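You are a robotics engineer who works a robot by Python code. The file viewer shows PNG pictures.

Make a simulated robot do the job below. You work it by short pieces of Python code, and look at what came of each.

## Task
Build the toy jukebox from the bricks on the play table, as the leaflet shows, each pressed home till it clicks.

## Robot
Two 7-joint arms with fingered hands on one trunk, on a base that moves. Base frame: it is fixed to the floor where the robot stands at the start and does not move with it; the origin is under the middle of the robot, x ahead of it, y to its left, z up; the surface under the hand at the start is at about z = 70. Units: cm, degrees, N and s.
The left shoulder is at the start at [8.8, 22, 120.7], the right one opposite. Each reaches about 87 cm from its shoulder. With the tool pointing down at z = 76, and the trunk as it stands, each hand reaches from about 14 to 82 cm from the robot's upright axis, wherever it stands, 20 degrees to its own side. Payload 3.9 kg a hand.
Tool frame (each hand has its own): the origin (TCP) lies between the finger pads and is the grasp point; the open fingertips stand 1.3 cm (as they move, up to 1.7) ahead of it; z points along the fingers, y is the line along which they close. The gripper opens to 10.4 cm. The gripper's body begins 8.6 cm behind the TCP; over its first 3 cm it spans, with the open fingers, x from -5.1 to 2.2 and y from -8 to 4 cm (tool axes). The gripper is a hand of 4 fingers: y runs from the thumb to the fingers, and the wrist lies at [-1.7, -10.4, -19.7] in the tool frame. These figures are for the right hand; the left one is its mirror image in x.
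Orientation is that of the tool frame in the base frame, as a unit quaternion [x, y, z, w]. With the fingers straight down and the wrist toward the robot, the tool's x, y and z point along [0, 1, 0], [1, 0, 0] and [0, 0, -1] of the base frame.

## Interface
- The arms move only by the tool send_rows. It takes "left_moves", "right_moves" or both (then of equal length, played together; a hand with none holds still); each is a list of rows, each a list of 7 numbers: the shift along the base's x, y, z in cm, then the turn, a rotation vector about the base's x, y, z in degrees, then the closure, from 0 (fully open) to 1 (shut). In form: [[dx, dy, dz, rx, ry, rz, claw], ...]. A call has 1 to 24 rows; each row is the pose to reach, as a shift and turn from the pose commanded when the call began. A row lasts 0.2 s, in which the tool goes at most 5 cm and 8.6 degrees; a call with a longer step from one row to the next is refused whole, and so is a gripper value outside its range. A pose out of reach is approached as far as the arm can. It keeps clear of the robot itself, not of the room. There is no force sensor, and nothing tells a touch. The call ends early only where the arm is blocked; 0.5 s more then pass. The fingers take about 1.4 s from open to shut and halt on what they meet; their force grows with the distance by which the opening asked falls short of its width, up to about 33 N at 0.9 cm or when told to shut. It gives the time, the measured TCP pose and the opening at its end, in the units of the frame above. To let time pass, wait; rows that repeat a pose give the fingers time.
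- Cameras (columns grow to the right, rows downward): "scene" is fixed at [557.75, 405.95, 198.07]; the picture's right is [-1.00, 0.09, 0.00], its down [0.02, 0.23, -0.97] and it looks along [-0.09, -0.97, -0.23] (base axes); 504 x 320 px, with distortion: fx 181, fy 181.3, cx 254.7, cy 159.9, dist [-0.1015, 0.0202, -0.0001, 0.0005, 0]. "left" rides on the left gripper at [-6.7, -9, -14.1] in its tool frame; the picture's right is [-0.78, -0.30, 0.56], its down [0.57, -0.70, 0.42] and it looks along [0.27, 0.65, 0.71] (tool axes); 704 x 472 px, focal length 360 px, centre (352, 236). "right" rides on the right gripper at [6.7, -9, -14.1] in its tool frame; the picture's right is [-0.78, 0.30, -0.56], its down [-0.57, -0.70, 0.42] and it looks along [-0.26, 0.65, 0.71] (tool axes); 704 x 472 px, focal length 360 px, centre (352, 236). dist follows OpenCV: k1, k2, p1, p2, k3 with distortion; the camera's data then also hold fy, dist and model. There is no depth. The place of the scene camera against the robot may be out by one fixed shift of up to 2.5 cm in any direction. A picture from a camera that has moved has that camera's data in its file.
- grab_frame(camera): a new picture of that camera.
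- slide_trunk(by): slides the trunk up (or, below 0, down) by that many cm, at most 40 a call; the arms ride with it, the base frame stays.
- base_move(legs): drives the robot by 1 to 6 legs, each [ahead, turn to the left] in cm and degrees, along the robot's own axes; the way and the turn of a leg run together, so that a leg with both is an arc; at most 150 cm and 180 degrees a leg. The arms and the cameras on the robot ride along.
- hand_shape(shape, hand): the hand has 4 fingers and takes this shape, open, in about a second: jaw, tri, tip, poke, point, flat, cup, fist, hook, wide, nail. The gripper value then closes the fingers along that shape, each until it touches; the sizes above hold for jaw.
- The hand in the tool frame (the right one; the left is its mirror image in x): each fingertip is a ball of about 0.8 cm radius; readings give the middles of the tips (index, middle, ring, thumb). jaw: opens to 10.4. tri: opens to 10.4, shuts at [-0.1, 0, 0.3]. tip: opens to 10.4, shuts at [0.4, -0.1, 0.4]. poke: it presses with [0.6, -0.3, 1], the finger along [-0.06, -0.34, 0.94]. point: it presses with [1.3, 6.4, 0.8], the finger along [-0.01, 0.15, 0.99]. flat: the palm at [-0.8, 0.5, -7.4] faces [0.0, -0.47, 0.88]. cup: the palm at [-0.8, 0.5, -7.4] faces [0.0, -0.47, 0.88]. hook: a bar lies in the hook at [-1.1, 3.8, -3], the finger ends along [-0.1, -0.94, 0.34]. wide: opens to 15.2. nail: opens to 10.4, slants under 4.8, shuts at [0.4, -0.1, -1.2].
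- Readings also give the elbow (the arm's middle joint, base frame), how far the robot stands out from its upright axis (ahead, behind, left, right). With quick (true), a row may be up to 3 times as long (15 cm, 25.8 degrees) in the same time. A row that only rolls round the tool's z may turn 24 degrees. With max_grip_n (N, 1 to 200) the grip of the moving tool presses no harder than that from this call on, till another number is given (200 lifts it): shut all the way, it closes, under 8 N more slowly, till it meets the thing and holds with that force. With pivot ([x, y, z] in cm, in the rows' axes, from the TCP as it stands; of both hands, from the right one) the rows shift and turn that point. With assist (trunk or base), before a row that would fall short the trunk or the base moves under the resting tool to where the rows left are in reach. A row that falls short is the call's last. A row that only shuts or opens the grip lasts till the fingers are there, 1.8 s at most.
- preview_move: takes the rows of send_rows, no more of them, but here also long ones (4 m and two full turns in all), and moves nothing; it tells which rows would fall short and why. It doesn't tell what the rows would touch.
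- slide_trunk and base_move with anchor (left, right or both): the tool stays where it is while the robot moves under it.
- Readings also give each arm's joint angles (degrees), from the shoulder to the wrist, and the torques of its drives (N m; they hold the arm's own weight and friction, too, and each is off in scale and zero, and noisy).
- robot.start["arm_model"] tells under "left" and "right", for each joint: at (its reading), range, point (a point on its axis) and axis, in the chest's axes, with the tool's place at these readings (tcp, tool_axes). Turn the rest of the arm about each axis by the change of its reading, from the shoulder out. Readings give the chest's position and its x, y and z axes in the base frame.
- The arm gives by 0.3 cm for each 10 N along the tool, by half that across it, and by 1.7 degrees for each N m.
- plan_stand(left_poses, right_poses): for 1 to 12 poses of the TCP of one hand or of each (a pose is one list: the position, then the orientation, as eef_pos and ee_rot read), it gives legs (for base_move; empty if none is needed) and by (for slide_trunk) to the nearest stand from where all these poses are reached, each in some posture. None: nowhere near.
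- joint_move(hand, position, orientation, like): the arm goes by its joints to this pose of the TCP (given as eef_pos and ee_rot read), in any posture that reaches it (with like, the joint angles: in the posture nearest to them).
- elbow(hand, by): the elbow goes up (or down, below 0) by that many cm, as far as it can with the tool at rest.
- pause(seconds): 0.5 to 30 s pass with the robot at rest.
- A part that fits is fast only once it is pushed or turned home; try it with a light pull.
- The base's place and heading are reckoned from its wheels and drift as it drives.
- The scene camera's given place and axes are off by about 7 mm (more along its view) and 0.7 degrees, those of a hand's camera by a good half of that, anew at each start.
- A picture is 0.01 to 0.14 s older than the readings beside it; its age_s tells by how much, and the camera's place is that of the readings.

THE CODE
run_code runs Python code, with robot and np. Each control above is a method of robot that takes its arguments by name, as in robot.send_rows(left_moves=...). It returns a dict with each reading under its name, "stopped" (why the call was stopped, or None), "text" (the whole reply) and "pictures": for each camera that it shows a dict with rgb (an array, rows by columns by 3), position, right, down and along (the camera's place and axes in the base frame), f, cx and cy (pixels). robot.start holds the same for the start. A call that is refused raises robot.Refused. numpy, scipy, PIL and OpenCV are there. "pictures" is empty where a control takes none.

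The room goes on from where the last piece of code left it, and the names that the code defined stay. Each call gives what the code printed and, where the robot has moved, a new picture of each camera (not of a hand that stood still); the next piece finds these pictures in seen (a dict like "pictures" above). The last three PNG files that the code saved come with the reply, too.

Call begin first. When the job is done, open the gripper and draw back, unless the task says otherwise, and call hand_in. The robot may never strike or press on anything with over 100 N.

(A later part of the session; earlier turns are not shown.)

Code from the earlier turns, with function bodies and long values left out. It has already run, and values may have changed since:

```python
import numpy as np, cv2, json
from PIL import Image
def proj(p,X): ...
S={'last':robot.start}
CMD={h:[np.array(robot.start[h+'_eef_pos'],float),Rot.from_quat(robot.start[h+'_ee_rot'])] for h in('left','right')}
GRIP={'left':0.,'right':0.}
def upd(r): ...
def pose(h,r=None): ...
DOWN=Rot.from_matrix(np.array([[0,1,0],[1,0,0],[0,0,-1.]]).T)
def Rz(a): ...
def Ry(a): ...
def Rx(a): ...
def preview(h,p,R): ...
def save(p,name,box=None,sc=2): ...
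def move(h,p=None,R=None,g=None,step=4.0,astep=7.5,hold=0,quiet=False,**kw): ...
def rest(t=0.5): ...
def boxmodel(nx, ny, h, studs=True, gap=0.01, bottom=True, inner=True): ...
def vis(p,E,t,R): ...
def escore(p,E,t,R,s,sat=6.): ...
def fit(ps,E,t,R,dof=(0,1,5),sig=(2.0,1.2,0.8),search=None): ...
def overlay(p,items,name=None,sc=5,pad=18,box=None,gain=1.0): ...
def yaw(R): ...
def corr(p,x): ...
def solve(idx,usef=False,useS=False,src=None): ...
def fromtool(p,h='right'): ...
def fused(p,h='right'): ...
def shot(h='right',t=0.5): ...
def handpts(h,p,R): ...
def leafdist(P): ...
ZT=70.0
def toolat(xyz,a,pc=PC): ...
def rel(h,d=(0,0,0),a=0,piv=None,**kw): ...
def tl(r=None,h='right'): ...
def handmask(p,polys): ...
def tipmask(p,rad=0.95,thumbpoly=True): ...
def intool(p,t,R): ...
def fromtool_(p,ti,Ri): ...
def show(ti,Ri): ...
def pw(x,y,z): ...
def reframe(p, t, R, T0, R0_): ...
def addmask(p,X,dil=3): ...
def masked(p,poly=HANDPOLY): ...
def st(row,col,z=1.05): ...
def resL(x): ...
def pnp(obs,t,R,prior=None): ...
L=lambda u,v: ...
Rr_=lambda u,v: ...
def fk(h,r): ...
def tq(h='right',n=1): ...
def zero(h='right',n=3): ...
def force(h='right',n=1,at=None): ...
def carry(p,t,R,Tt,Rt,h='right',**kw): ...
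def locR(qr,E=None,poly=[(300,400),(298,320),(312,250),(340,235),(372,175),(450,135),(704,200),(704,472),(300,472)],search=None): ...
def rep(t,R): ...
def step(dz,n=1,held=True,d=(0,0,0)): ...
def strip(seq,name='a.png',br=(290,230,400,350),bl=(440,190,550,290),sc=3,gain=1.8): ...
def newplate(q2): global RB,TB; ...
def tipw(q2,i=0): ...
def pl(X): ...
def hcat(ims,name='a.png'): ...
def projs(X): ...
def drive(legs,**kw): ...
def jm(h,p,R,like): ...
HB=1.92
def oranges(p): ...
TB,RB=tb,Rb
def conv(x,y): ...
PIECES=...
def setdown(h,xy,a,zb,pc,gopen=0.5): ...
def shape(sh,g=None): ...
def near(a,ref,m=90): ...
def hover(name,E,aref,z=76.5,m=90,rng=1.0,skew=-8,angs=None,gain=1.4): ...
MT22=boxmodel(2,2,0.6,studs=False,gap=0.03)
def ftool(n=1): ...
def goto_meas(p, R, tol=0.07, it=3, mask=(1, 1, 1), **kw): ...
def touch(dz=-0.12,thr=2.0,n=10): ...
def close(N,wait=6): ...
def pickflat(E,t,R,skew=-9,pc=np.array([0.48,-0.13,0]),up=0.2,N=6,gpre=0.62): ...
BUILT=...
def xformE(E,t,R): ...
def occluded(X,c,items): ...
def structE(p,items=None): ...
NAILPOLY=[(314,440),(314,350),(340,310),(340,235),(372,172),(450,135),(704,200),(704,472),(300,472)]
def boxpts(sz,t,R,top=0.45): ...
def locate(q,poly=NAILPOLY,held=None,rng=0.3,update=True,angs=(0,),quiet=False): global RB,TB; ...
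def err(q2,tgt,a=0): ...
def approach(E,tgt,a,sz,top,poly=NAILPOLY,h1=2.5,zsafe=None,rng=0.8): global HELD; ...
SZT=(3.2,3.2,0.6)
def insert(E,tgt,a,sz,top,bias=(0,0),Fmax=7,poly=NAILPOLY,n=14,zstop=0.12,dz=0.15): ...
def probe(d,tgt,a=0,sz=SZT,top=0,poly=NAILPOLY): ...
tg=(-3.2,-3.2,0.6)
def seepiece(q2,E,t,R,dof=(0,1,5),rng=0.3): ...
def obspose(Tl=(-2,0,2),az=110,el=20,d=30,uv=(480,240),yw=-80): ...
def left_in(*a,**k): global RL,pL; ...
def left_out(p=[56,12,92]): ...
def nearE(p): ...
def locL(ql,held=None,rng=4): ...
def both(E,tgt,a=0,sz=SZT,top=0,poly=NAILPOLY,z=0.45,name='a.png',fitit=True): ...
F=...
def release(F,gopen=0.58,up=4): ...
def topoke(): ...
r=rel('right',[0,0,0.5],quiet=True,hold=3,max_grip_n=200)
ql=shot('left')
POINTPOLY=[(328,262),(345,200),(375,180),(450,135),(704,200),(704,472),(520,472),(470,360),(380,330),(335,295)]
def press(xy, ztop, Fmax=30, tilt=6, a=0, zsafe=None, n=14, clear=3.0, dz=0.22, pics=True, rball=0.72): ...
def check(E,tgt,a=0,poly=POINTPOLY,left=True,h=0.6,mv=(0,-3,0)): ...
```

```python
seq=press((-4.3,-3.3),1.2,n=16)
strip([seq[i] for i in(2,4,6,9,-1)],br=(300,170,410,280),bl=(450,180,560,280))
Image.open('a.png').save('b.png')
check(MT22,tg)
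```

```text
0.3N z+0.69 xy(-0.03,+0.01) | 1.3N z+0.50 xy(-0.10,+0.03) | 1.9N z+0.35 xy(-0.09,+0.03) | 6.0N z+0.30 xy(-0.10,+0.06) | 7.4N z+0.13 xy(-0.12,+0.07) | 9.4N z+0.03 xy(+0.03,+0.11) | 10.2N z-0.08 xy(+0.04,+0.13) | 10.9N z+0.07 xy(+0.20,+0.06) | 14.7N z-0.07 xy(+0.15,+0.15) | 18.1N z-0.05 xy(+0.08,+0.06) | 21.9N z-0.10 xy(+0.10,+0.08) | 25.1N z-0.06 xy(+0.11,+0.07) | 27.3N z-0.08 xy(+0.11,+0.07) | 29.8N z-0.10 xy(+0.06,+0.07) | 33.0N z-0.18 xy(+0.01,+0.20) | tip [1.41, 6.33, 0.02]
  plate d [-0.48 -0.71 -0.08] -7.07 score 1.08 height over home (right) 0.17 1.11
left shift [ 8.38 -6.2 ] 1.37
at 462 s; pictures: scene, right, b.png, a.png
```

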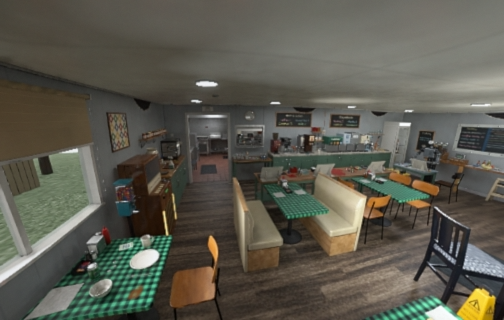

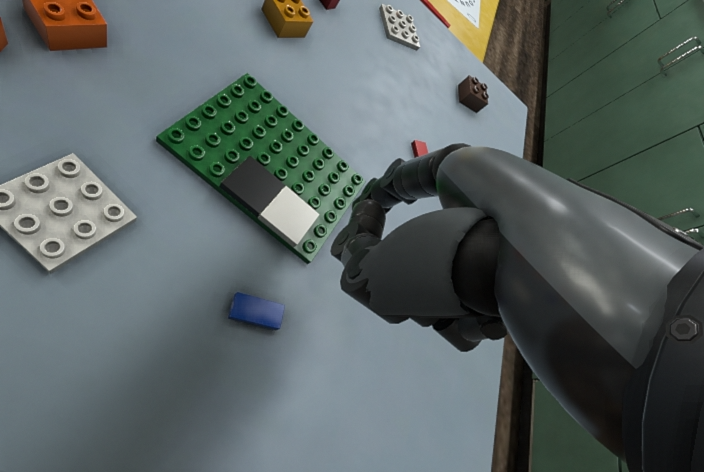

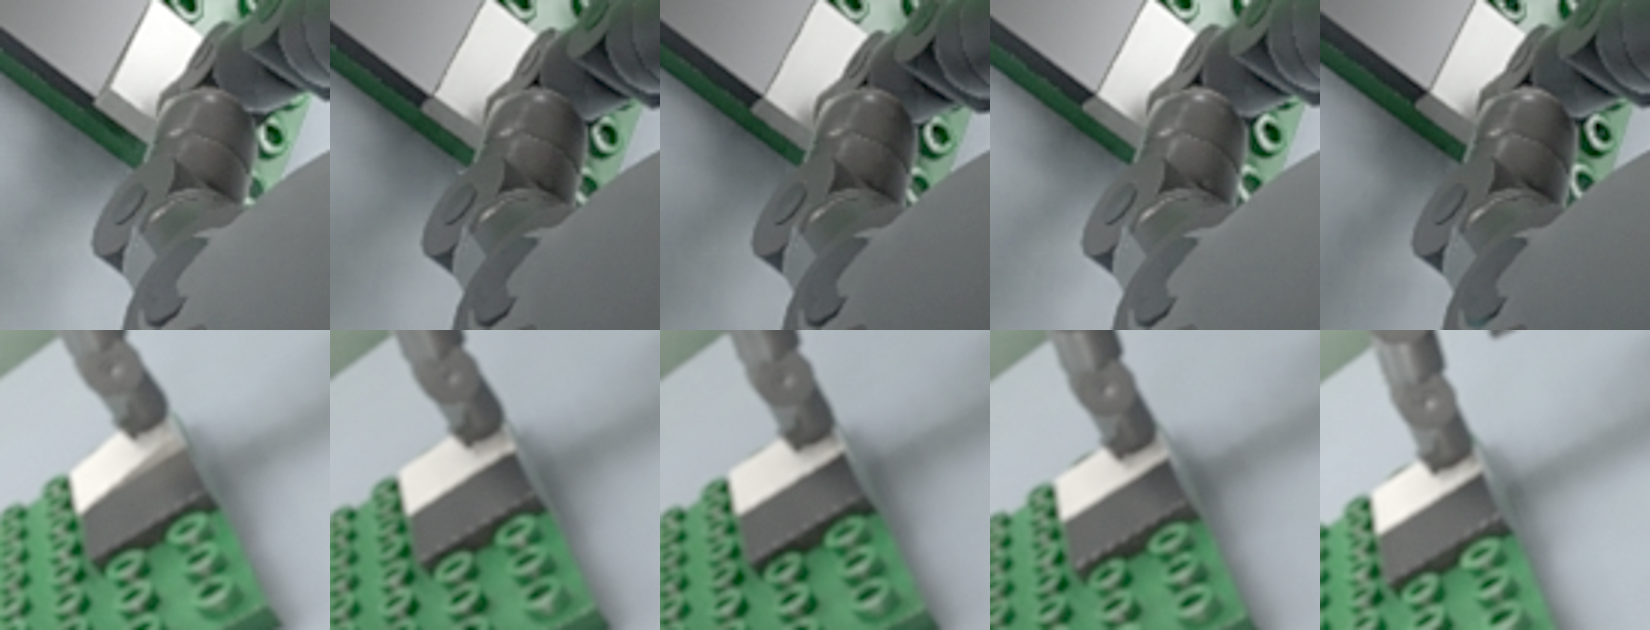

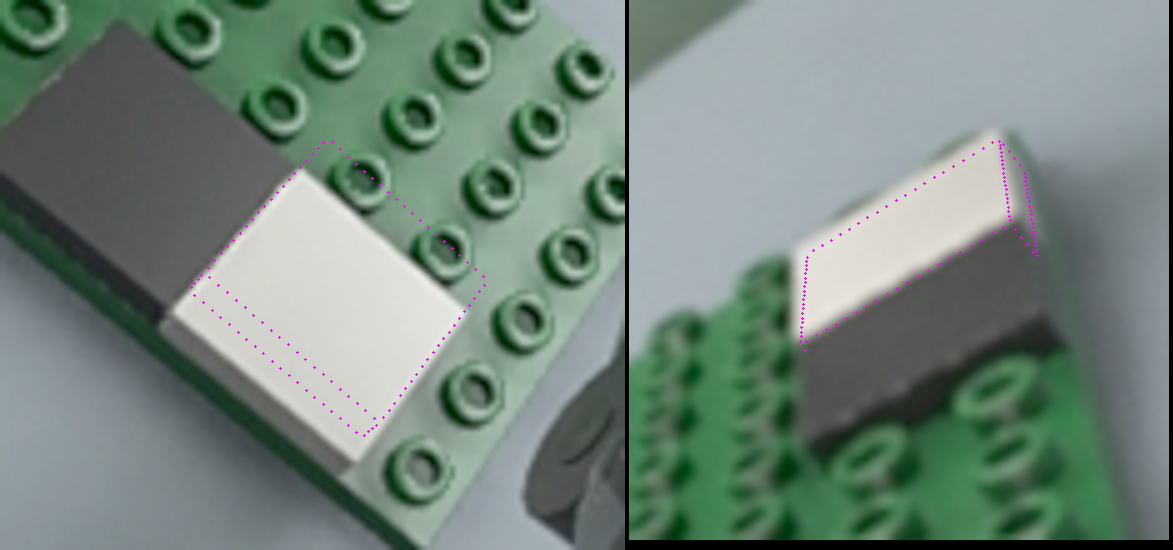

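```python
BUILT.append(dict(n='whiteR',E=MT22,t=np.array([-3.2,-3.2,0.6]),R=Rz(0),size=SZT))
def relocate(q,poly=POINTPOLY,held=None,rng=1.5,arng=10):
    global TB,RB
    qm=masked(q,poly)
    if held is not None: qm=addmask(qm,boxpts(held[2],*fromtool_(q,*held[:2]),top=held[3]),3)
    E=structE(q);E=E[vis(qm,E,TB,RB)];E2=E[::4];res=[]
    for a in np.arange(-arng,arng+.1,2):
        Ra=Rz(a)*RB
        for dx in np.arange(-rng,rng+.01,0.15):
            for dy in np.arange(-rng,rng+.01,0.15):
                res.append((escore(q,E2,TB+[dx,dy,0],Ra,1.2),a,dx,dy))
    res.sort(reverse=True)
    best=max([fit(qm,E,TB+[dx,dy,0],Rz(a)*RB,dof=(0,1,5),sig=(1.2,0.8)) for _,a,dx,dy in res[:8]],key=lambda r:r[2])
    TB,RB=best[0],best[1];print('relocated',TB,round(yaw(RB),2),round(best[2],2));return best[2]
q=shot();relocate(q)
for q2,_ in seq: print(tipw(q2),q2['tips'][0],(q2['ftool'][1]*DOWN.inv()).as_rotvec(degrees=True))
print('start place of plate',conv(53.05,-33.04))
check(MT22,tg,mv=None)
```

```text
relocated [ 58.38 -45.25  69.97] -1.91 1.99
[ 55.12 -48.24  72.58] [1.28, 6.23, -0.06] [-0.49  6.14  3.66]
[ 55.01 -48.2   72.39] [1.28, 6.23, -0.06] [-0.44  6.11  3.62]
[ 55.05 -48.29  72.24] [1.28, 6.23, -0.06] [-0.42  5.95  3.59]
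[ 55.05 -48.23  72.19] [1.29, 6.17, -0.02] [-0.45  5.55  3.64]
[ 55.01 -48.2   72.02] [1.29, 6.17, -0.02] [-0.3   5.35  3.71]
[ 55.15 -48.11  71.92] [1.32, 6.3, -0.03] [-0.37  5.18  3.62]
[ 55.16 -48.04  71.81] [1.33, 6.32, 0.1] [-0.19  4.79  3.72]
[ 55.45 -48.21  71.96] [1.27, 6.45, -0.15] [-0.19  4.63  3.75]
[ 55.43 -48.06  71.82] [1.36, 6.41, -0.04] [-0.15  4.27  3.82]
[ 55.48 -48.21  71.84] [1.27, 6.33, -0.06] [0.02 3.68 3.81]
[ 55.5  -48.2   71.79] [1.29, 6.36, -0.04] [0.05 3.16 3.95]
[ 55.76 -48.09  71.83] [1.28, 6.39, -0.11] [0.14 2.53 3.73]
[ 55.71 -48.1   71.81] [1.28, 6.39, -0.11] [0.23 2.18 3.67]
[ 55.75 -47.99  71.79] [1.28, 6.39, -0.11] [0.37 1.58 3.72]
[ 55.7  -47.97  71.71] [1.41, 6.33, 0.02] [0.46 1.27 3.91]
start place of plate [ 59.11 -45.17  70.  ]
  plate d [ 0.04 -0.   -0.05] 0.01 score 2.03 height over home (right) 0.03 2.39
left shift [-1.35 -1.38] 1.68
at 463 s; pictures: scene, a.png
```

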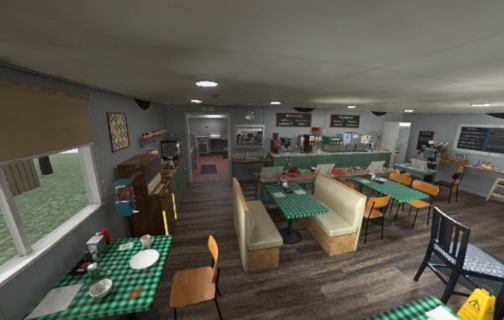

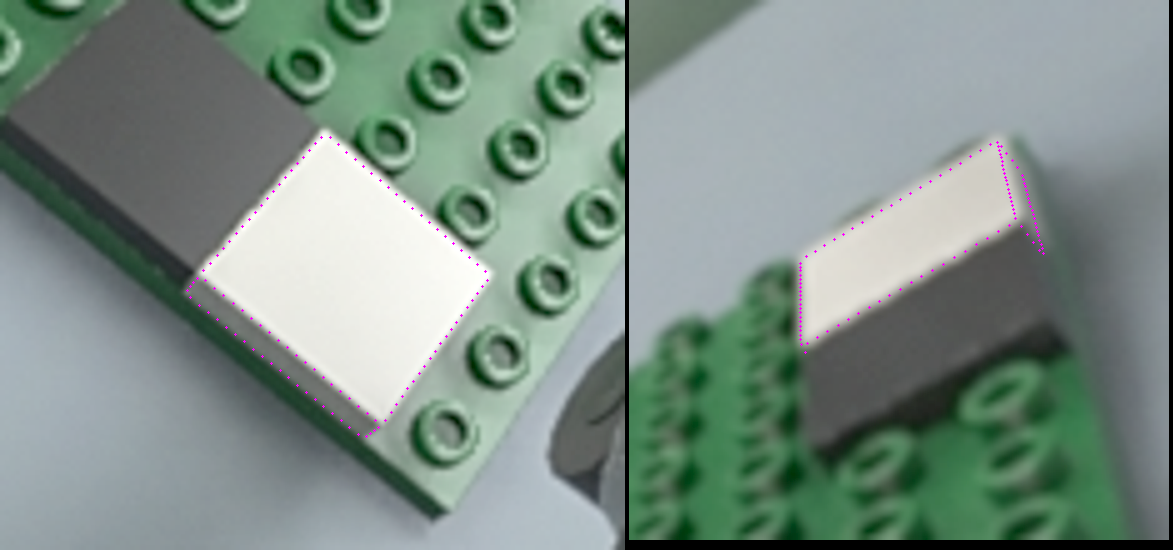

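```python
move('right',pw(-3,-3,9),Rz(0)*DOWN,quiet=True)
ims=[]
for sh,gs in(('tri',(0.6,0.68,0.9,0.96)),('tip',(0.96,))):
    upd(robot.hand_shape(shape=sh,hand='right'));GRIP['right']=0
    for g in gs:
        r=move('right',g=g,hold=3,quiet=True,max_grip_n=200);r=rest(0.5);print(sh,g,r['right_opening'],r['right_fingertips'])
        if g in(0.68,0.96):
            ql=shot('left',0);u=proj(ql,pose('right')[0]);ims.append(overlay(ql,[],sc=4,box=(int(u[0]-60),int(u[1]-80),int(u[0]+60),int(u[1]+30)),gain=1.6))
hcat(ims)
```

```text
tri 0.6 4.12 [[0.9, 2.78, 0.4], [-1.09, 2.81, 0.39], [-3.0, -0.7, -5.42], [0.0, -2.96, 0.29]]
tri 0.68 3.15 [[0.84, 2.36, 0.39], [-1.09, 2.45, 0.39], [-3.0, -0.7, -5.42], [0.0, -2.51, 0.31]]
tri 0.9 1.1 [[0.72, 1.23, 0.37], [-0.99, 1.31, 0.43], [-3.0, -0.7, -5.42], [-0.06, -1.37, 0.3]]
tri 0.96 0.32 [[0.81, 0.94, 0.35], [-1.13, 0.97, 0.37], [-3.0, -0.7, -5.42], [-0.03, -1.05, 0.31]]
tip 0.96 0.58 [[0.79, 0.85, 0.38], [-1.1, -0.42, -4.57], [-3.0, -0.7, -5.42], [0.05, -0.98, 0.35]]
at 477 s; pictures: scene, right, a.png
```

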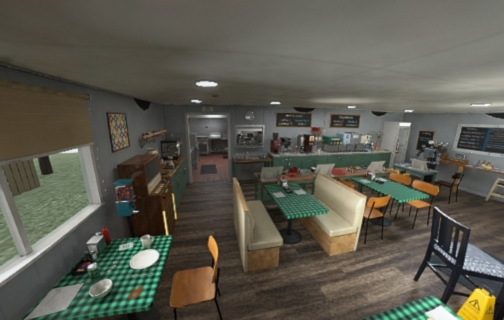

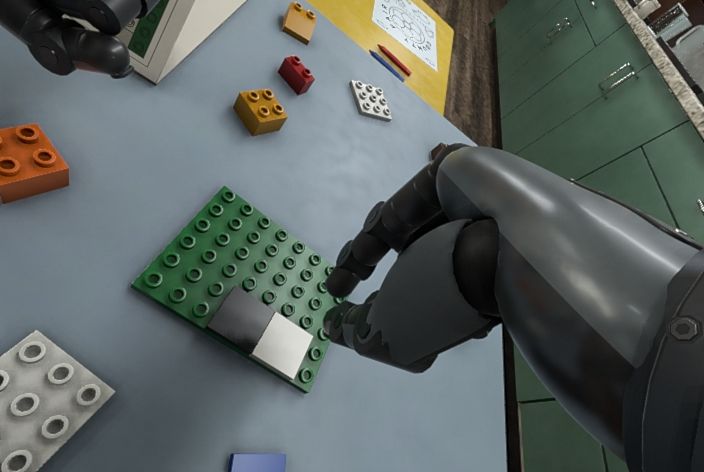

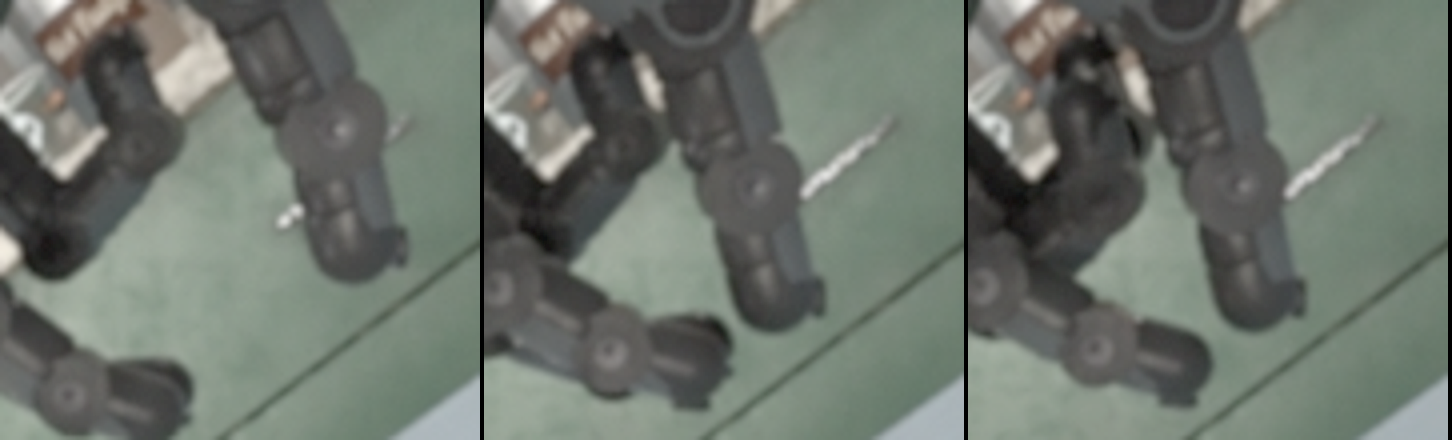

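```python
TRIPOLY=[(318,345),(320,285),(345,230),(375,180),(450,135),(704,200),(704,472),(520,472),(430,385),(350,365)]
def press3(xy,ztop,Fmax=30,a=0,n=12,clear=3.0,dz=0.2,pics=False,rball=0.8,idx=(0,1,3),wts=(0.25,0.25,0.5),poly=TRIPOLY,verbose=True,tilt=0):
    RP=RB*Rz(a)*Ry(tilt)*DOWN
    def ctr(tips): return np.average(np.array(tips)[list(idx)],0,weights=wts)
    tip=ctr(S['last']['right_fingertips']);tips0=np.array(S['last']['right_fingertips'])
    def cw(q2): return q2['ftool'][0]+q2['ftool'][1].apply(ctr(q2['tips']))
    tgt=np.array([xy[0],xy[1],ztop+rball+0.45])
    p=pw(*tgt)+[0,0,1.6]-RP.apply(tip)
    txt=preview('right',p,RP)
    if 'every row' not in txt: print(txt);return
    z=max(p[2],CMD['right'][0][2])
    if CMD['right'][0][2]<z: rel('right',[0,0,z-CMD['right'][0][2]],quiet=True)
    move('right',[p[0],p[1],z],RP,step=3,quiet=True);move('right',p,RP,step=2,quiet=True)
    for h in(0.7,0.3):
        q=shot();q2=locate(q,poly,rng=0.5 if h>0.5 else 0.2,quiet=True)
        if q2['score']<1.4: print('poor fit',q2['score']);overlay(q2,[(q2['E'],TB,RB)],'a.png',sc=3);return
        rel('right',pw(*tgt)+[0,0,h]-cw(q2),quiet=True,hold=1)
    zero('right',2);seq=[];z0=CMD['right'][0][2];T0=TB.copy()
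    for k in range(n):
        rel('right',[0,0,-dz],quiet=True,hold=1);F=force()
        q2=locate(shot(t=0),poly,rng=0.2,quiet=True);w=pl(cw(q2));seq.append((q2,shot('left',0)) if pics else (q2,))
        print('%.0fN z%+.2f (%+.1f,%+.1f)'%(F[2],w[2]-ztop-rball,w[0]-xy[0],w[1]-xy[1]),end=' | ')
        if F[2]>Fmax or np.abs(np.array(q2['tips'])-tips0)[list(idx)].max()>0.7: break
    print('tips',[q2['tips'][i] for i in idx],'plate moved',(TB-T0)[:2])
    rel('right',[0,0,z0-CMD['right'][0][2]+0.4],step=0.8,quiet=True);rel('right',[0,0,clear],step=2,quiet=True)
    return seq
shape('tri',0.96)
seq=press3((-3.2,-3.2),1.2,pics=True)
strip([seq[i] for i in(0,3,5,-1)],br=(290,240,400,350),bl=(450,180,560,280));Image.open('a.png').save('b.png')
check(MT22,tg,poly=TRIPOLY)
```

```text
tri [[0.78, 0.96, 0.41], [-1.13, 0.96, 0.39], [-3.0, -0.7, -5.42], [0.07, -1.05, 0.33]] 0.25
1N z+0.53 (-0.0,+0.0) | -1N z+0.29 (-0.0,+0.0) | 4N z+0.32 (+0.0,-0.0) | 4N z+0.33 (+0.1,+0.0) | 11N z+0.21 (+0.4,-0.0) | 14N z+0.26 (+0.3,+0.0) | 18N z+0.28 (+0.3,+0.1) | 21N z+0.26 (+0.4,+0.1) | 24N z+0.27 (+0.4,+0.1) | 28N z+0.26 (+0.4,+0.1) | 33N z+0.27 (+0.3,+0.1) | tips [[0.9, 0.99, 0.37], [-1.12, 0.87, 0.33], [-0.04, -1.0, 0.4]] plate moved [0.02 0.03]
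  plate d [-0.7   0.09 -0.05] -3.41 score 1.88 height over home (right) 0.03 2.32
left shift [-0.89 -1.63] 1.63
at 497 s; pictures: scene, right, b.png, a.png
```

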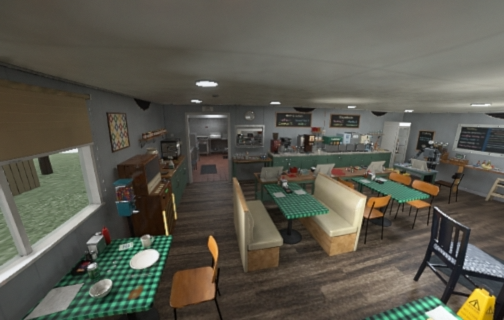

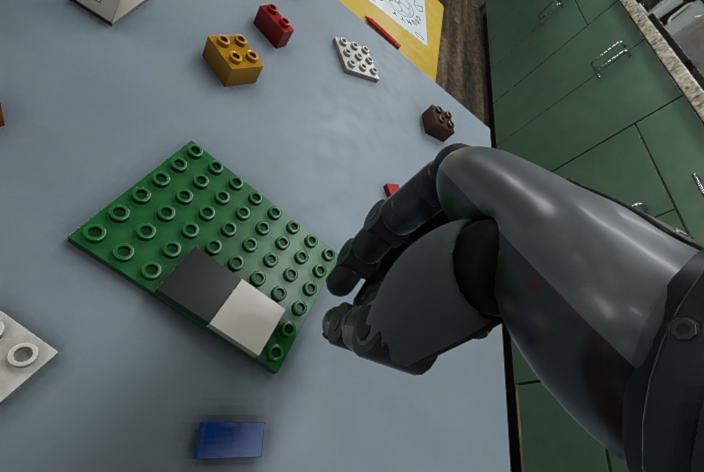

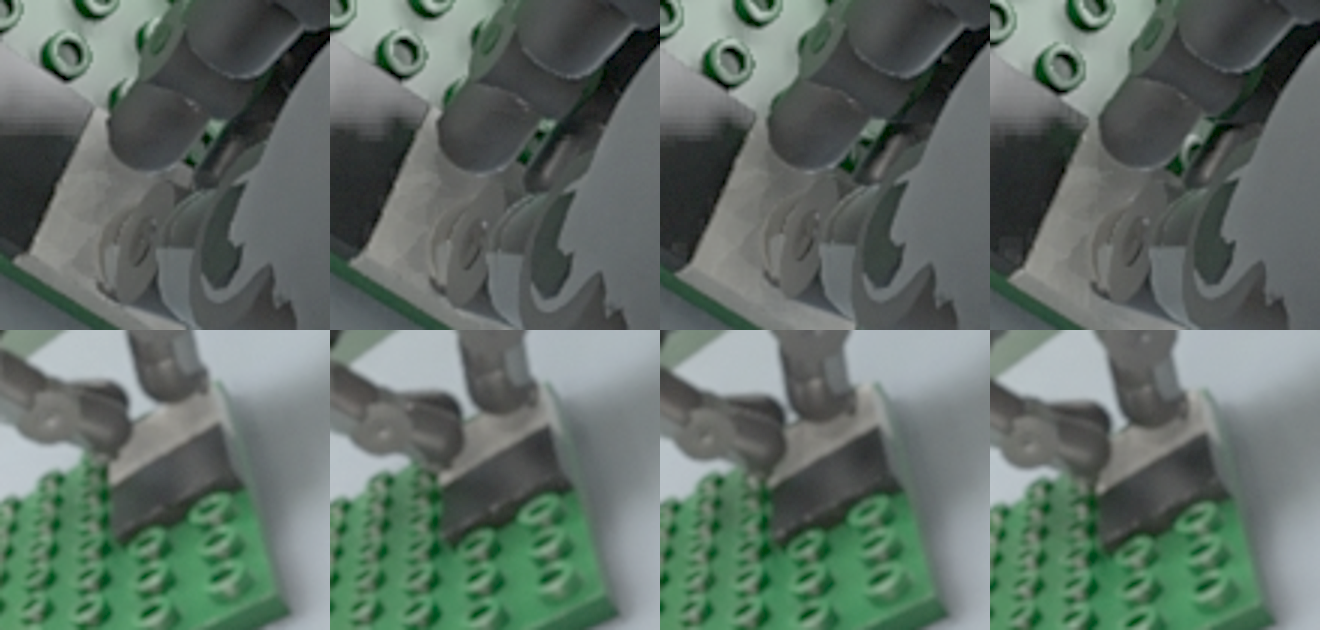

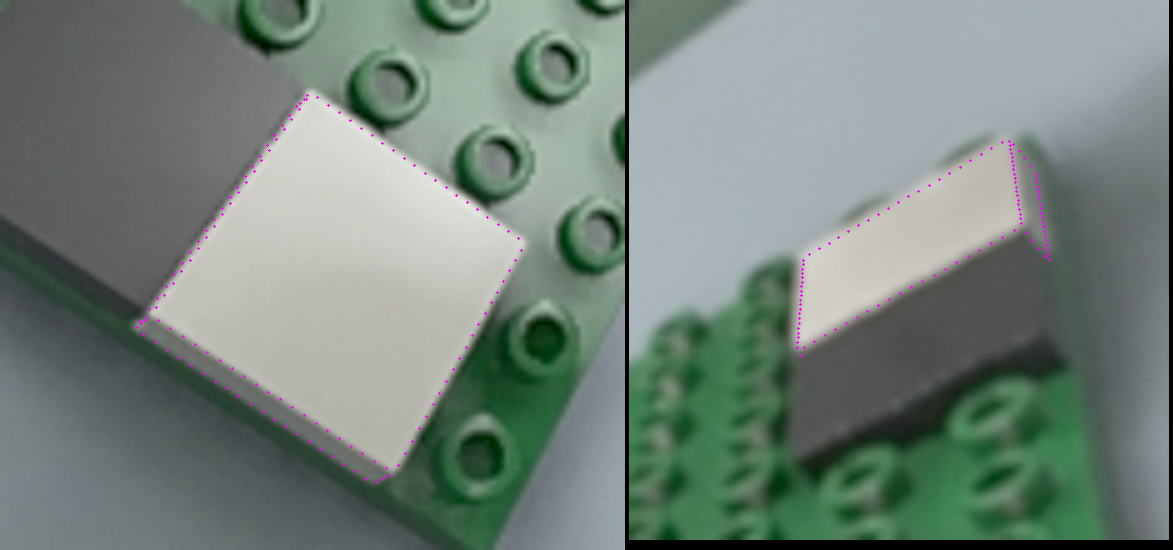

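```python
left_out([58,14,95])
rel('right',[0,0,3],quiet=True)
shape('nail',0.55)
print(preview('right',*toolat([50.8,-12.9,70],88.6)))
TW=hover('whiteA',MT22,88.6,skew=-9,rng=1.2)
```

```text
nail [[0.99, 2.97, -1.22], [-1.05, -0.26, -4.49], [-3.03, -0.69, -5.36], [0.13, -3.14, -1.22]] 4.6
every row is in reach
right fingertips at the last pose, as now bent (base frame): [[50.4, -9.9, 71.1], [52.4, -13.2, 74.4], [54.2, -13.7, 75.3], [51.1, -16.1, 71.2]]
whiteA [ 50.45 -13.01  70.  ] 98.2 1.76 [25.3, 29.8, -59.8, 114.8, 43.5, -61.5, -12.0]
at 508 s; pictures: scene, right, left, a.png
```

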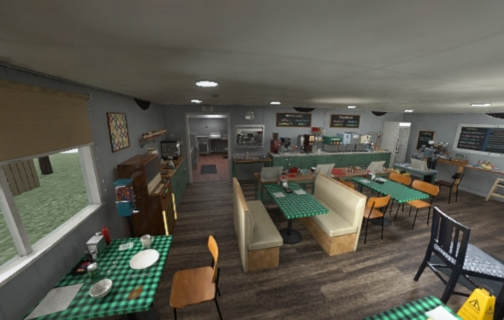

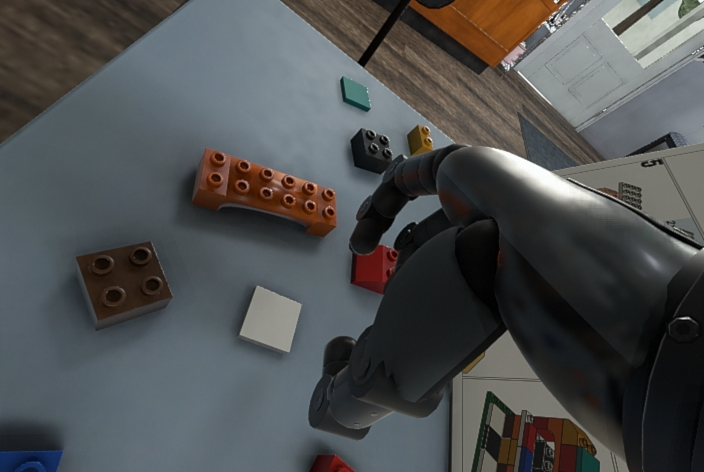

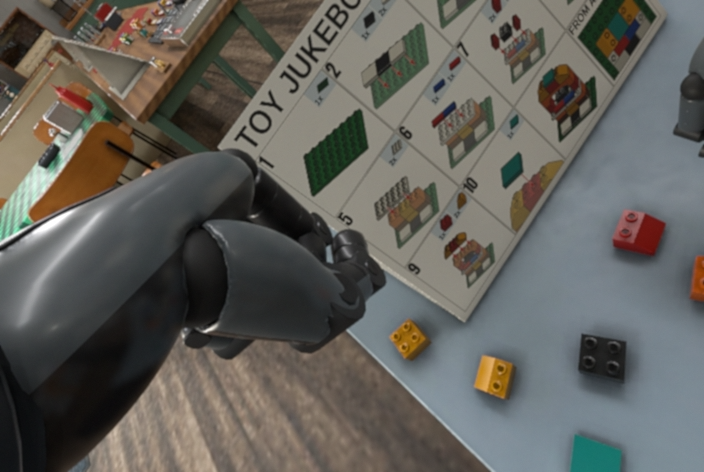

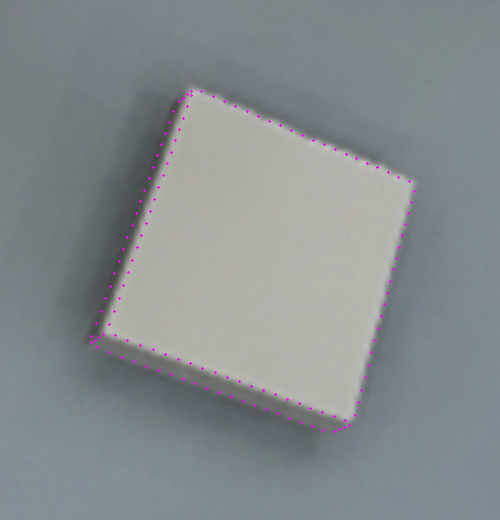

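```python
HELD=pickflat(MT22,*TW)
Image.open('a.png').save('b.png')
tg=(-3.2,3.2,0.6)
q2=approach(MT22,tg,0,SZT,0)
```

```text
in tool pos [ 0.58 -0.09  1.04] rot(hand axes fwd,left,up) [ 0.51 -0.04  9.85] 1.53
69.80:0.8 69.81:1.0 69.66:0.1 69.63:0.6 69.58:3.5 
touch z 69.56247622677674
before pos [ 0.51 -0.05 -0.22] rot(hand axes fwd,left,up) [ 0.39 -0.21 10.43] 1.52 [ 50.82 -12.85  69.79]
closed 2.6 [0.95, 1.94, -1.19] [0.0, -2.13, -1.32]
gripped pos [ 0.5  -0.17 -0.18] rot(hand axes fwd,left,up) [ 0.32 -0.16 11.25] 1.38
lifted pos [ 0.49 -0.25 -0.18] rot(hand axes fwd,left,up) [ 0.32 -0.16 10.26] 0.88 z 73.13 cmd 73.06 op 2.60 idx [0.95, 1.94, -1.19] th [0.0, -2.13, -1.32] tq [9.51, -1.47, 5.73, 6.65, -0.63, 0.65, -0.02]
  plate d [-0.08 -0.03  0.01] -0.19 score 1.85 err [-0.16 -0.08  2.66] [-0.35  0.21  0.03] [-23.2, 27.8, -31.7, 124.6, -21.1, -70.8, 60.9]
  plate d [-0.01 -0.02  0.03] 0.07 score 1.88 err [0.18 0.03 1.24] [ 0.   -0.19 -0.02]
  plate d [ 0.03 -0.02  0.01] -0.06 score 1.91 err [0.01 0.04 0.83] [0.09 0.28 0.05]
at 529 s; pictures: scene, right, b.png, a.png
```

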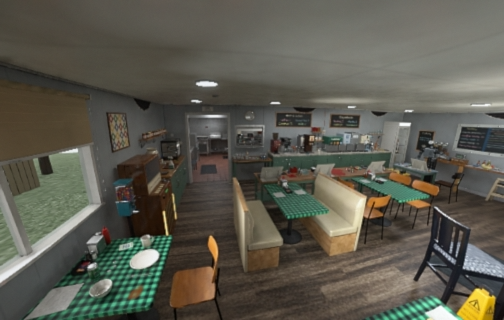

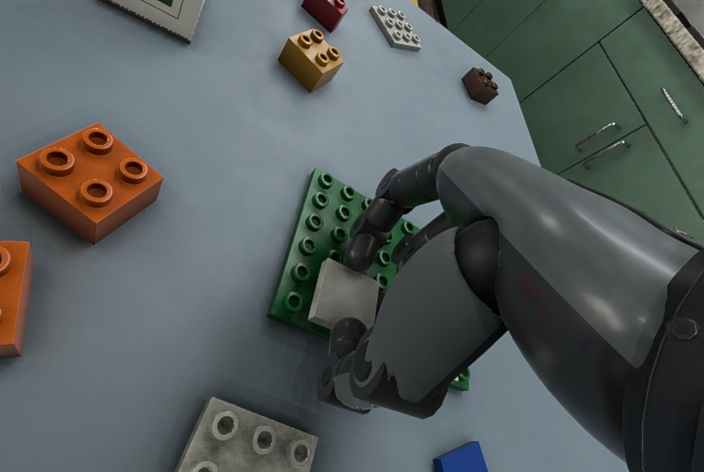

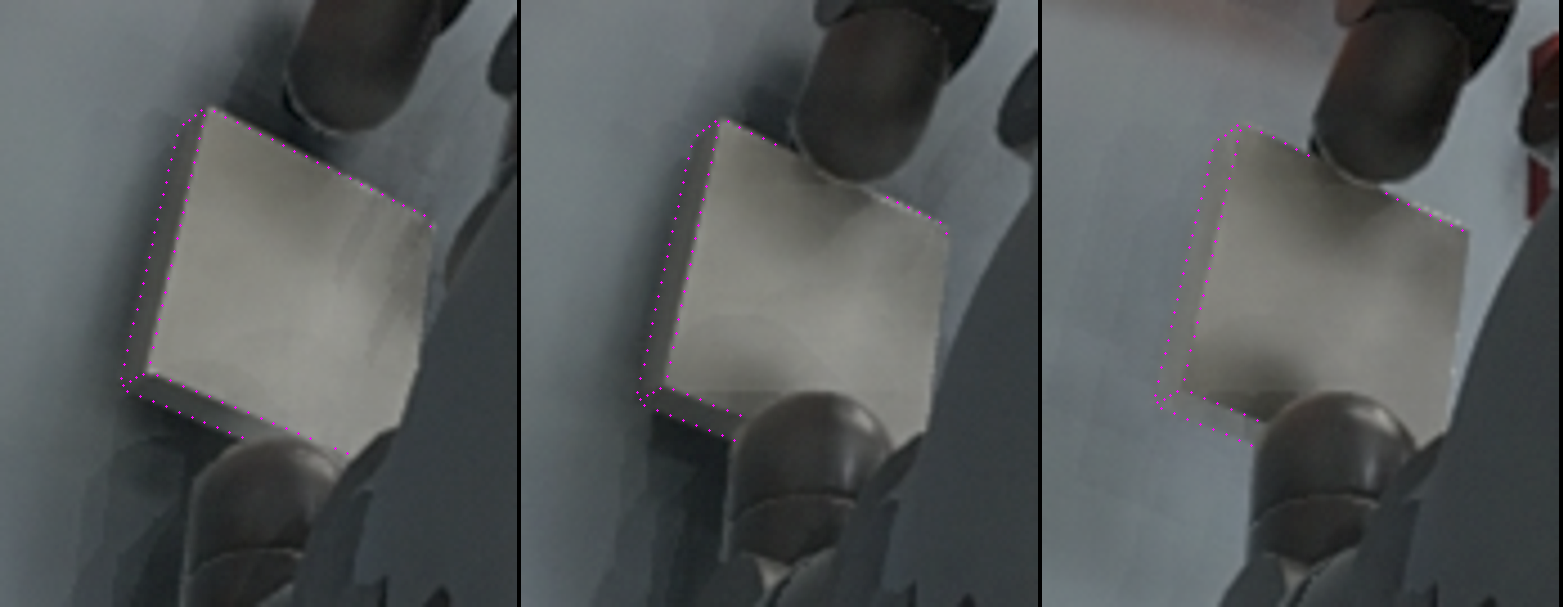

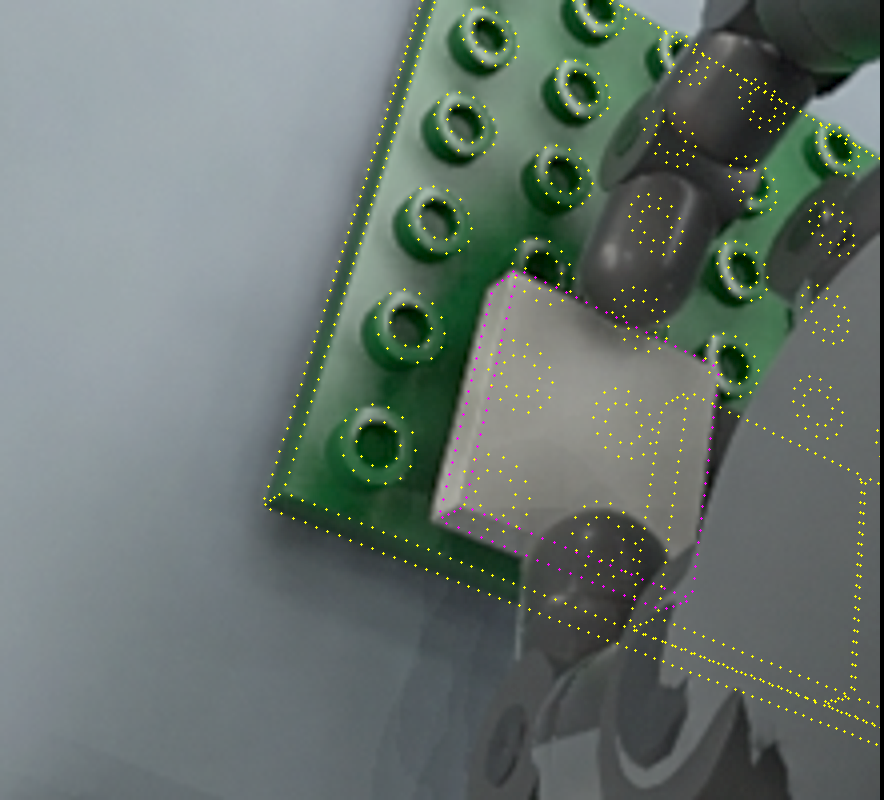

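```python
def refit_held(q2,E,zt=None,rng=0.2,dof=(0,1,5)):
    global HELD
    ti,Ri=HELD[:2]
    if zt is not None: ti=np.array([ti[0],ti[1],zt])
    t,R,s=seepiece(q2,E,*fromtool_(q2,ti,Ri),dof=dof,rng=rng);HELD=intool(q2,t,R);print('held',show(*HELD),round(s,2));return t,R
def seat(E,tgt,a,sz,top,poly=NAILPOLY,bias=(0,0),tol=0.07,tries=5,zc=0.45):
    # touch down on the studs, retry until the piece is centred
    tgt=np.array(tgt,float);bias=np.array(bias);zero('right',2)
    def look(t=0):
        q2=locate(shot(t=t),poly,(*HELD[:2],sz,top),rng=0.2,quiet=True);return (q2,)+err(q2,tgt,a)
    q2,e,ea,t,R=look()
    for tr in range(tries):
        F=np.zeros(3)
        for k in range(10):
            d=np.zeros(3)
            if e[2]>zc+0.1: d[:2]=-(e[:2]-bias)*0.7
            d[2]=-np.clip(e[2]-zc,0.12,0.25)
            rel('right',RB.apply(d),quiet=True,hold=2);F=force();q2,e,ea,t,R=look()
            if F[2]>2.0 or e[2]<zc-0.2: break
        tp,Rp,s=seepiece(q2,E,t,R,rng=0.14);ed=pl(tp)-tgt;ya=yaw((RB*Rz(a)).inv()*Rp)
        print('touch: pred',e,'seen',ed,'yaw %.1f F %.1f sc %.2f/%.2f'%(ya,F[2],q2['score'],s))
        em=(e[:2]+ed[:2])/2
        if np.abs(em-bias).max()<tol or tr==tries-1: break
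        rel('right',[0,0,0.35+F[2]*0.04],quiet=True,hold=1);q2,e,ea,t,R=look()
        carry(q2,t,R,pw(*(tgt+[bias[0],bias[1],zc+0.25])),RB*Rz(a),quiet=True,hold=2);q2,e,ea,t,R=look()
    return q2,em,F
def push(E,tgt,a,sz,top,poly=NAILPOLY,Fmax=11,n=10,dz=0.15,name='a.png'):
    tgt=np.array(tgt,float);seq=[]
    for k in range(n):
        rel('right',[0,0,-dz],quiet=True,hold=1);F=force();q2=locate(shot(t=0),poly,(*HELD[:2],sz,top),rng=0.2,quiet=True);seq.append(q2)
        e,ea,t,R=err(q2,tgt,a);qq=q2.copy();tipmask(qq)
        b=max([fit(qq,E,pw(*tgt)+[0,0,z],RB*Rz(a),dof=(2,),sig=(0.8,)) for z in(0.05,0.25,0.45)],key=lambda r:r[2])
        print('%.0fN pred(%+.2f,%+.2f,%.2f) seen z %.2f (%.2f) op %.2f'%(F[2],*e,b[0][2]-pw(*tgt)[2],b[2],S['last']['right_opening']))
        if F[2]>Fmax: break
    ims=[]
    for q in (seq[0],seq[-1]):
        qq=q.copy();qq['mask']=None;u=proj(q,pw(*tgt)+[0,0,sz[2]/2+0.2]);w=int(max(sz[:2])*12+30)
        ims.append(overlay(qq,[(E,pw(*tgt),RB*Rz(a)),(E,pw(*tgt)+[0,0,0.45],RB*Rz(a))][:1],sc=4.5*68/w,box=(int(u[0]-w),int(u[1]-w),int(u[0]+w),int(u[1]+w)),gain=1.5))
    hcat(ims,name);return q2,F
refit_held(q2,MT22,zt=-0.07)
q2,em,F=seat(MT22,tg,0,SZT,0,bias=(0,0.02))
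if np.abs(em).max()<0.1: q2,F=push(MT22,tg,0,SZT,0)
```

```text
held pos [ 0.52 -0.23 -0.07] rot(hand axes fwd,left,up) [ 0.32 -0.16 10.3 ] 1.86
touch: pred [-0.02  0.07  0.44] seen [-0.01  0.06  0.44] yaw 0.9 F 3.4 sc 1.95/1.93
7N pred(+0.00,+0.06,0.37) seen z 0.33 (1.75) op 2.47
9N pred(-0.00,+0.06,0.34) seen z 0.31 (1.79) op 2.50
10N pred(-0.02,+0.07,0.35) seen z 0.30 (1.77) op 2.52
11N pred(-0.02,+0.08,0.31) seen z 0.27 (1.75) op 2.56
at 533 s; pictures: scene, right, a.png
```

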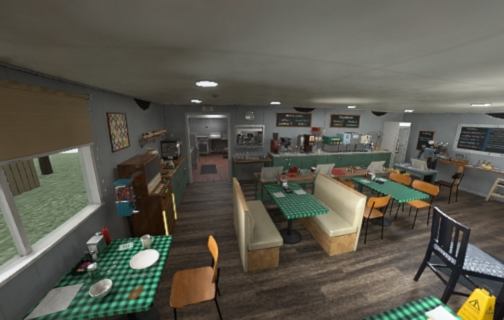

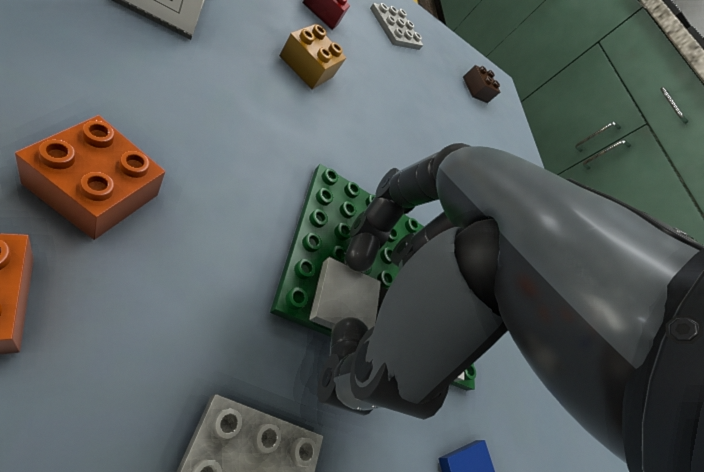

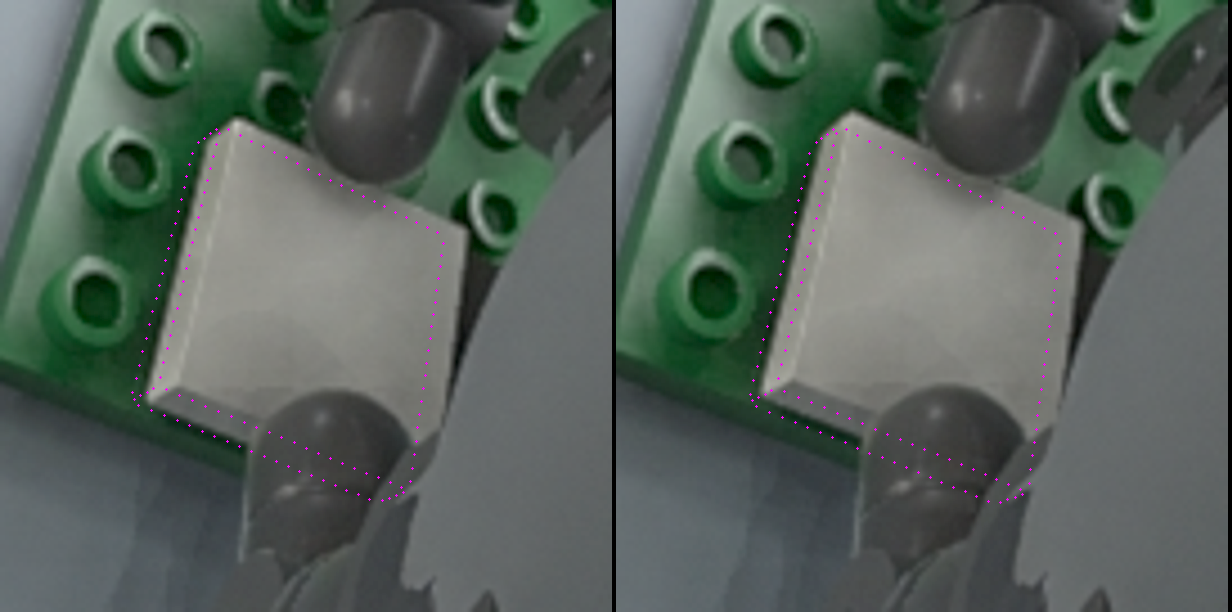

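```python
def unload(z0,comp=0.0,dz=0.25,trace=None):
    D=z0-CMD['right'][0][2]
    if D<=0: return
    n=int(np.ceil(D/dz))
    if trace is None:
        rel('right',RB.apply([comp,0,D]),step=dz*1.0001*np.hypot(1,comp/D),quiet=True,hold=1)
    else:
        for k in range(n):
            rel('right',RB.apply([comp/n,0,D/n]),quiet=True,hold=1);F=force();q2=locate(shot(t=0),trace,rng=0.3,quiet=True)
            print('u %.0fN tool %s TB %s %.1f'%(F[2],q2['ftool'][0][:2],TB[:2],yaw(RB)),end=' | ')
        print()
def press3(xy,ztop,Fmax=30,a=0,n=14,clear=3.0,dz=0.2,pics=False,rball=1.05,idx=(0,1,3),wts=(0.25,0.25,0.5),poly=TRIPOLY,tilt=0,comp=0.0,trace=False,bx=-0.3):
    RP=RB*Rz(a)*Ry(tilt)*DOWN
    def ctr(tips): return np.average(np.array(tips)[list(idx)],0,weights=wts)
    tip=ctr(S['last']['right_fingertips']);tips0=np.array(S['last']['right_fingertips'])
    def cw(q2): return q2['ftool'][0]+q2['ftool'][1].apply(ctr(q2['tips']))
    tgt=np.array([xy[0],xy[1],ztop+rball+0.3])+Rz(a).apply([bx,0,0])
    p=pw(*tgt)+[0,0,1.6]-RP.apply(tip)
    txt=preview('right',p,RP)
    if 'every row' not in txt: print(txt);return
    z=max(p[2],CMD['right'][0][2])
    if CMD['right'][0][2]<z: rel('right',[0,0,z-CMD['right'][0][2]],quiet=True)
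    move('right',[p[0],p[1],z],RP,step=3,quiet=True);move('right',p,RP,step=2,quiet=True)
    for h in(0.7,0.3):
        q=shot();q2=locate(q,poly,rng=0.5 if h>0.5 else 0.2,quiet=True)
        if q2['score']<1.4: print('poor fit',q2['score']);overlay(q2,[(q2['E'],TB,RB)],'a.png',sc=3);return
        rel('right',pw(*tgt)+[0,0,h]-cw(q2),quiet=True,hold=1)
    zero('right',2);seq=[];z0=CMD['right'][0][2];T0=TB.copy()
    for k in range(n):
        rel('right',[0,0,-dz],quiet=True,hold=1);F=force()
        q2=locate(shot(t=0),poly,rng=0.2,quiet=True);w=pl(cw(q2));seq.append((q2,shot('left',0)) if pics else (q2,))
        print('%.0fN z%+.2f (%+.1f,%+.1f)'%(F[2],w[2]-ztop-rball,w[0]-xy[0],w[1]-xy[1]),end=' | ')
        if F[2]>Fmax or np.abs(np.array(q2['tips'])-tips0)[list(idx)].max()>0.7: break
    print('tips',[q2['tips'][i] for i in idx],'plate moved',(TB-T0)[:2])
    unload(z0,comp,trace=poly if trace else None);rel('right',[0,0,0.5],quiet=True);rel('right',[0,0,clear],step=2,quiet=True)
    return seq
release(F)
shape('tri',0.96)
seq=press3(tg[:2],1.2,trace=True)
check(MT22,tg,poly=TRIPOLY,left=False,mv=(0,-4,0))
```

```text
tri [[0.86, 0.96, 0.36], [-1.15, 1.01, 0.33], [-2.97, -0.69, -5.33], [0.0, -1.05, 0.38]] 0.38
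-0N z+0.46 (-0.3,-0.1) | 0N z+0.30 (-0.3,-0.1) | 1N z+0.15 (-0.3,-0.1) | 5N z+0.15 (-0.2,-0.1) | 8N z+0.12 (-0.3,-0.1) | 10N z+0.03 (-0.3,-0.1) | 15N z-0.05 (-0.3,-0.1) | 17N z-0.09 (-0.3,-0.0) | 22N z-0.04 (-0.2,-0.0) | 23N z-0.07 (-0.2,-0.1) | 28N z-0.15 (-0.2,-0.1) | 30N z-0.12 (-0.3,-0.1) | 36N z-0.13 (-0.2,-0.1) | tips [[0.69, 0.77, 0.37], [-1.14, 0.92, 0.42], [-0.02, -1.26, 0.32]] plate moved [ 0.03 -0.08]
u 28N tool [ 54.67 -41.8 ] TB [ 57.71 -45.33] -5.7 | u 25N tool [ 54.62 -41.79] TB [ 57.71 -45.32] -5.6 | u 22N tool [ 54.64 -41.75] TB [ 57.67 -45.28] -5.7 | u 17N tool [ 54.58 -41.67] TB [ 57.69 -45.22] -5.7 | u 13N tool [ 54.62 -41.67] TB [ 57.71 -45.24] -5.7 | u 10N tool [ 54.59 -41.72] TB [ 57.67 -45.28] -5.7 | u 3N tool [ 54.54 -41.75] TB [ 57.65 -45.3 ] -5.7 | u 0N tool [ 54.56 -41.88] TB [ 57.6  -45.37] -5.7 | u -0N tool [ 54.62 -41.73] TB [ 57.68 -45.21] -5.7 | u -0N tool [ 54.59 -41.81] TB [ 57.64 -45.28] -5.7 | u -0N tool [ 54.59 -41.79] TB [ 57.64 -45.29] -5.8 | 
  plate d [ 0.12 -0.05  0.01] 0.05 score 1.64 height over home (right) 0.03 2.34
at 566 s; pictures: scene, right, a.png
```

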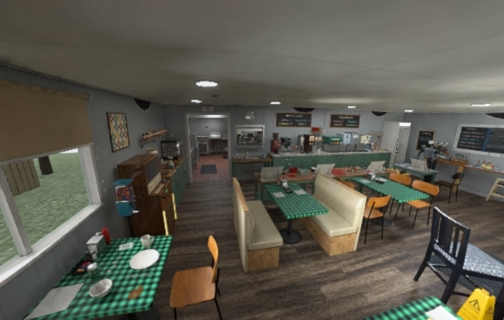

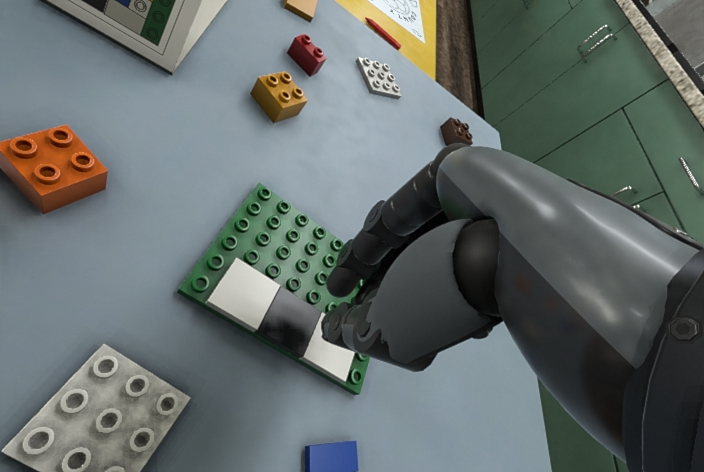

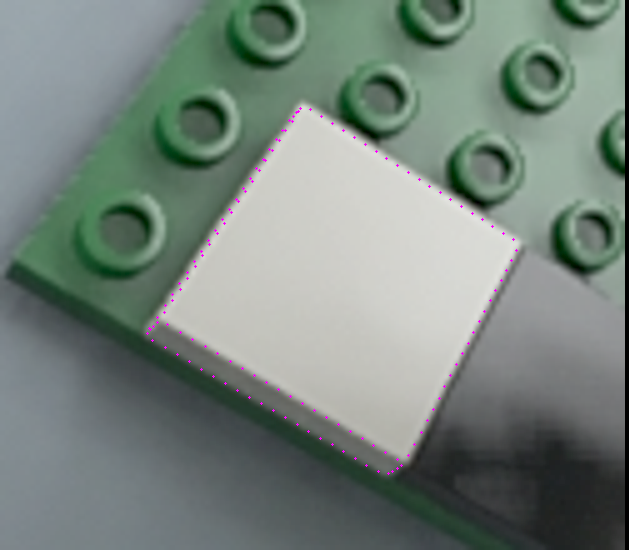

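```python
BUILT.append(dict(n='whiteL',E=MT22,t=np.array([-3.2,3.2,0.6]),R=Rz(0),size=SZT))
M22=boxmodel(2,2,HB,gap=0.03);SZB=(3.2,3.2,HB)
PCT=np.array([-0.06,-0.06,0])
TRIOPEN=[(300,410),(303,340),(345,325),(372,315),(372,275),(332,272),(332,240),(375,175),(450,135),(704,200),(704,472),(400,472)]
def hover(name,E,aref,z=77.5,rng=1.0,skew=0,angs=None,gain=1.4,poly=TRIOPEN,pc=PCT,side=1.5):
    xy=PIECES[name];R0_=Rz(aref)*DOWN
    pp,RR=toolat([xy[0],xy[1],z],aref,pc);pp=pp-R0_.apply([side,0,0])
    txt=preview('right',pp,RR)
    if 'every row' not in txt: print(txt);return
    zs=max(z+2,ZSAFE)
    if CMD['right'][0][2]<zs: rel('right',[0,0,zs-CMD['right'][0][2]],quiet=True)
    move('right',[pp[0],pp[1],zs],RR,quiet=True);move('right',pp,RR,quiet=True)
    q=masked(shot(),poly)
    t,R,s=fit(q,E,[xy[0],xy[1],ZT],Rz(aref-skew),search=(rng,0.14,angs or list(range(-12,13,4))),sig=(1.5,1.0,0.8));print(name,t,round(yaw(R),1),round(s,2),S['last']['right_joint angles'])
    overlay(q,[(E,t,R)],'a.png',sc=4,gain=gain)
    return t,R
ZSAFE=79
move('right',g=0.5,quiet=True,hold=2)
TW=hover('brownB',M22,20,gain=1.8)
```

```text
brownB [ 86.84 -57.91  70.  ] 22.8 1.5 [35.0, 44.4, -22.9, 58.9, 60.3, -50.1, -14.8]
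at 573 s; pictures: scene, right, a.png
```

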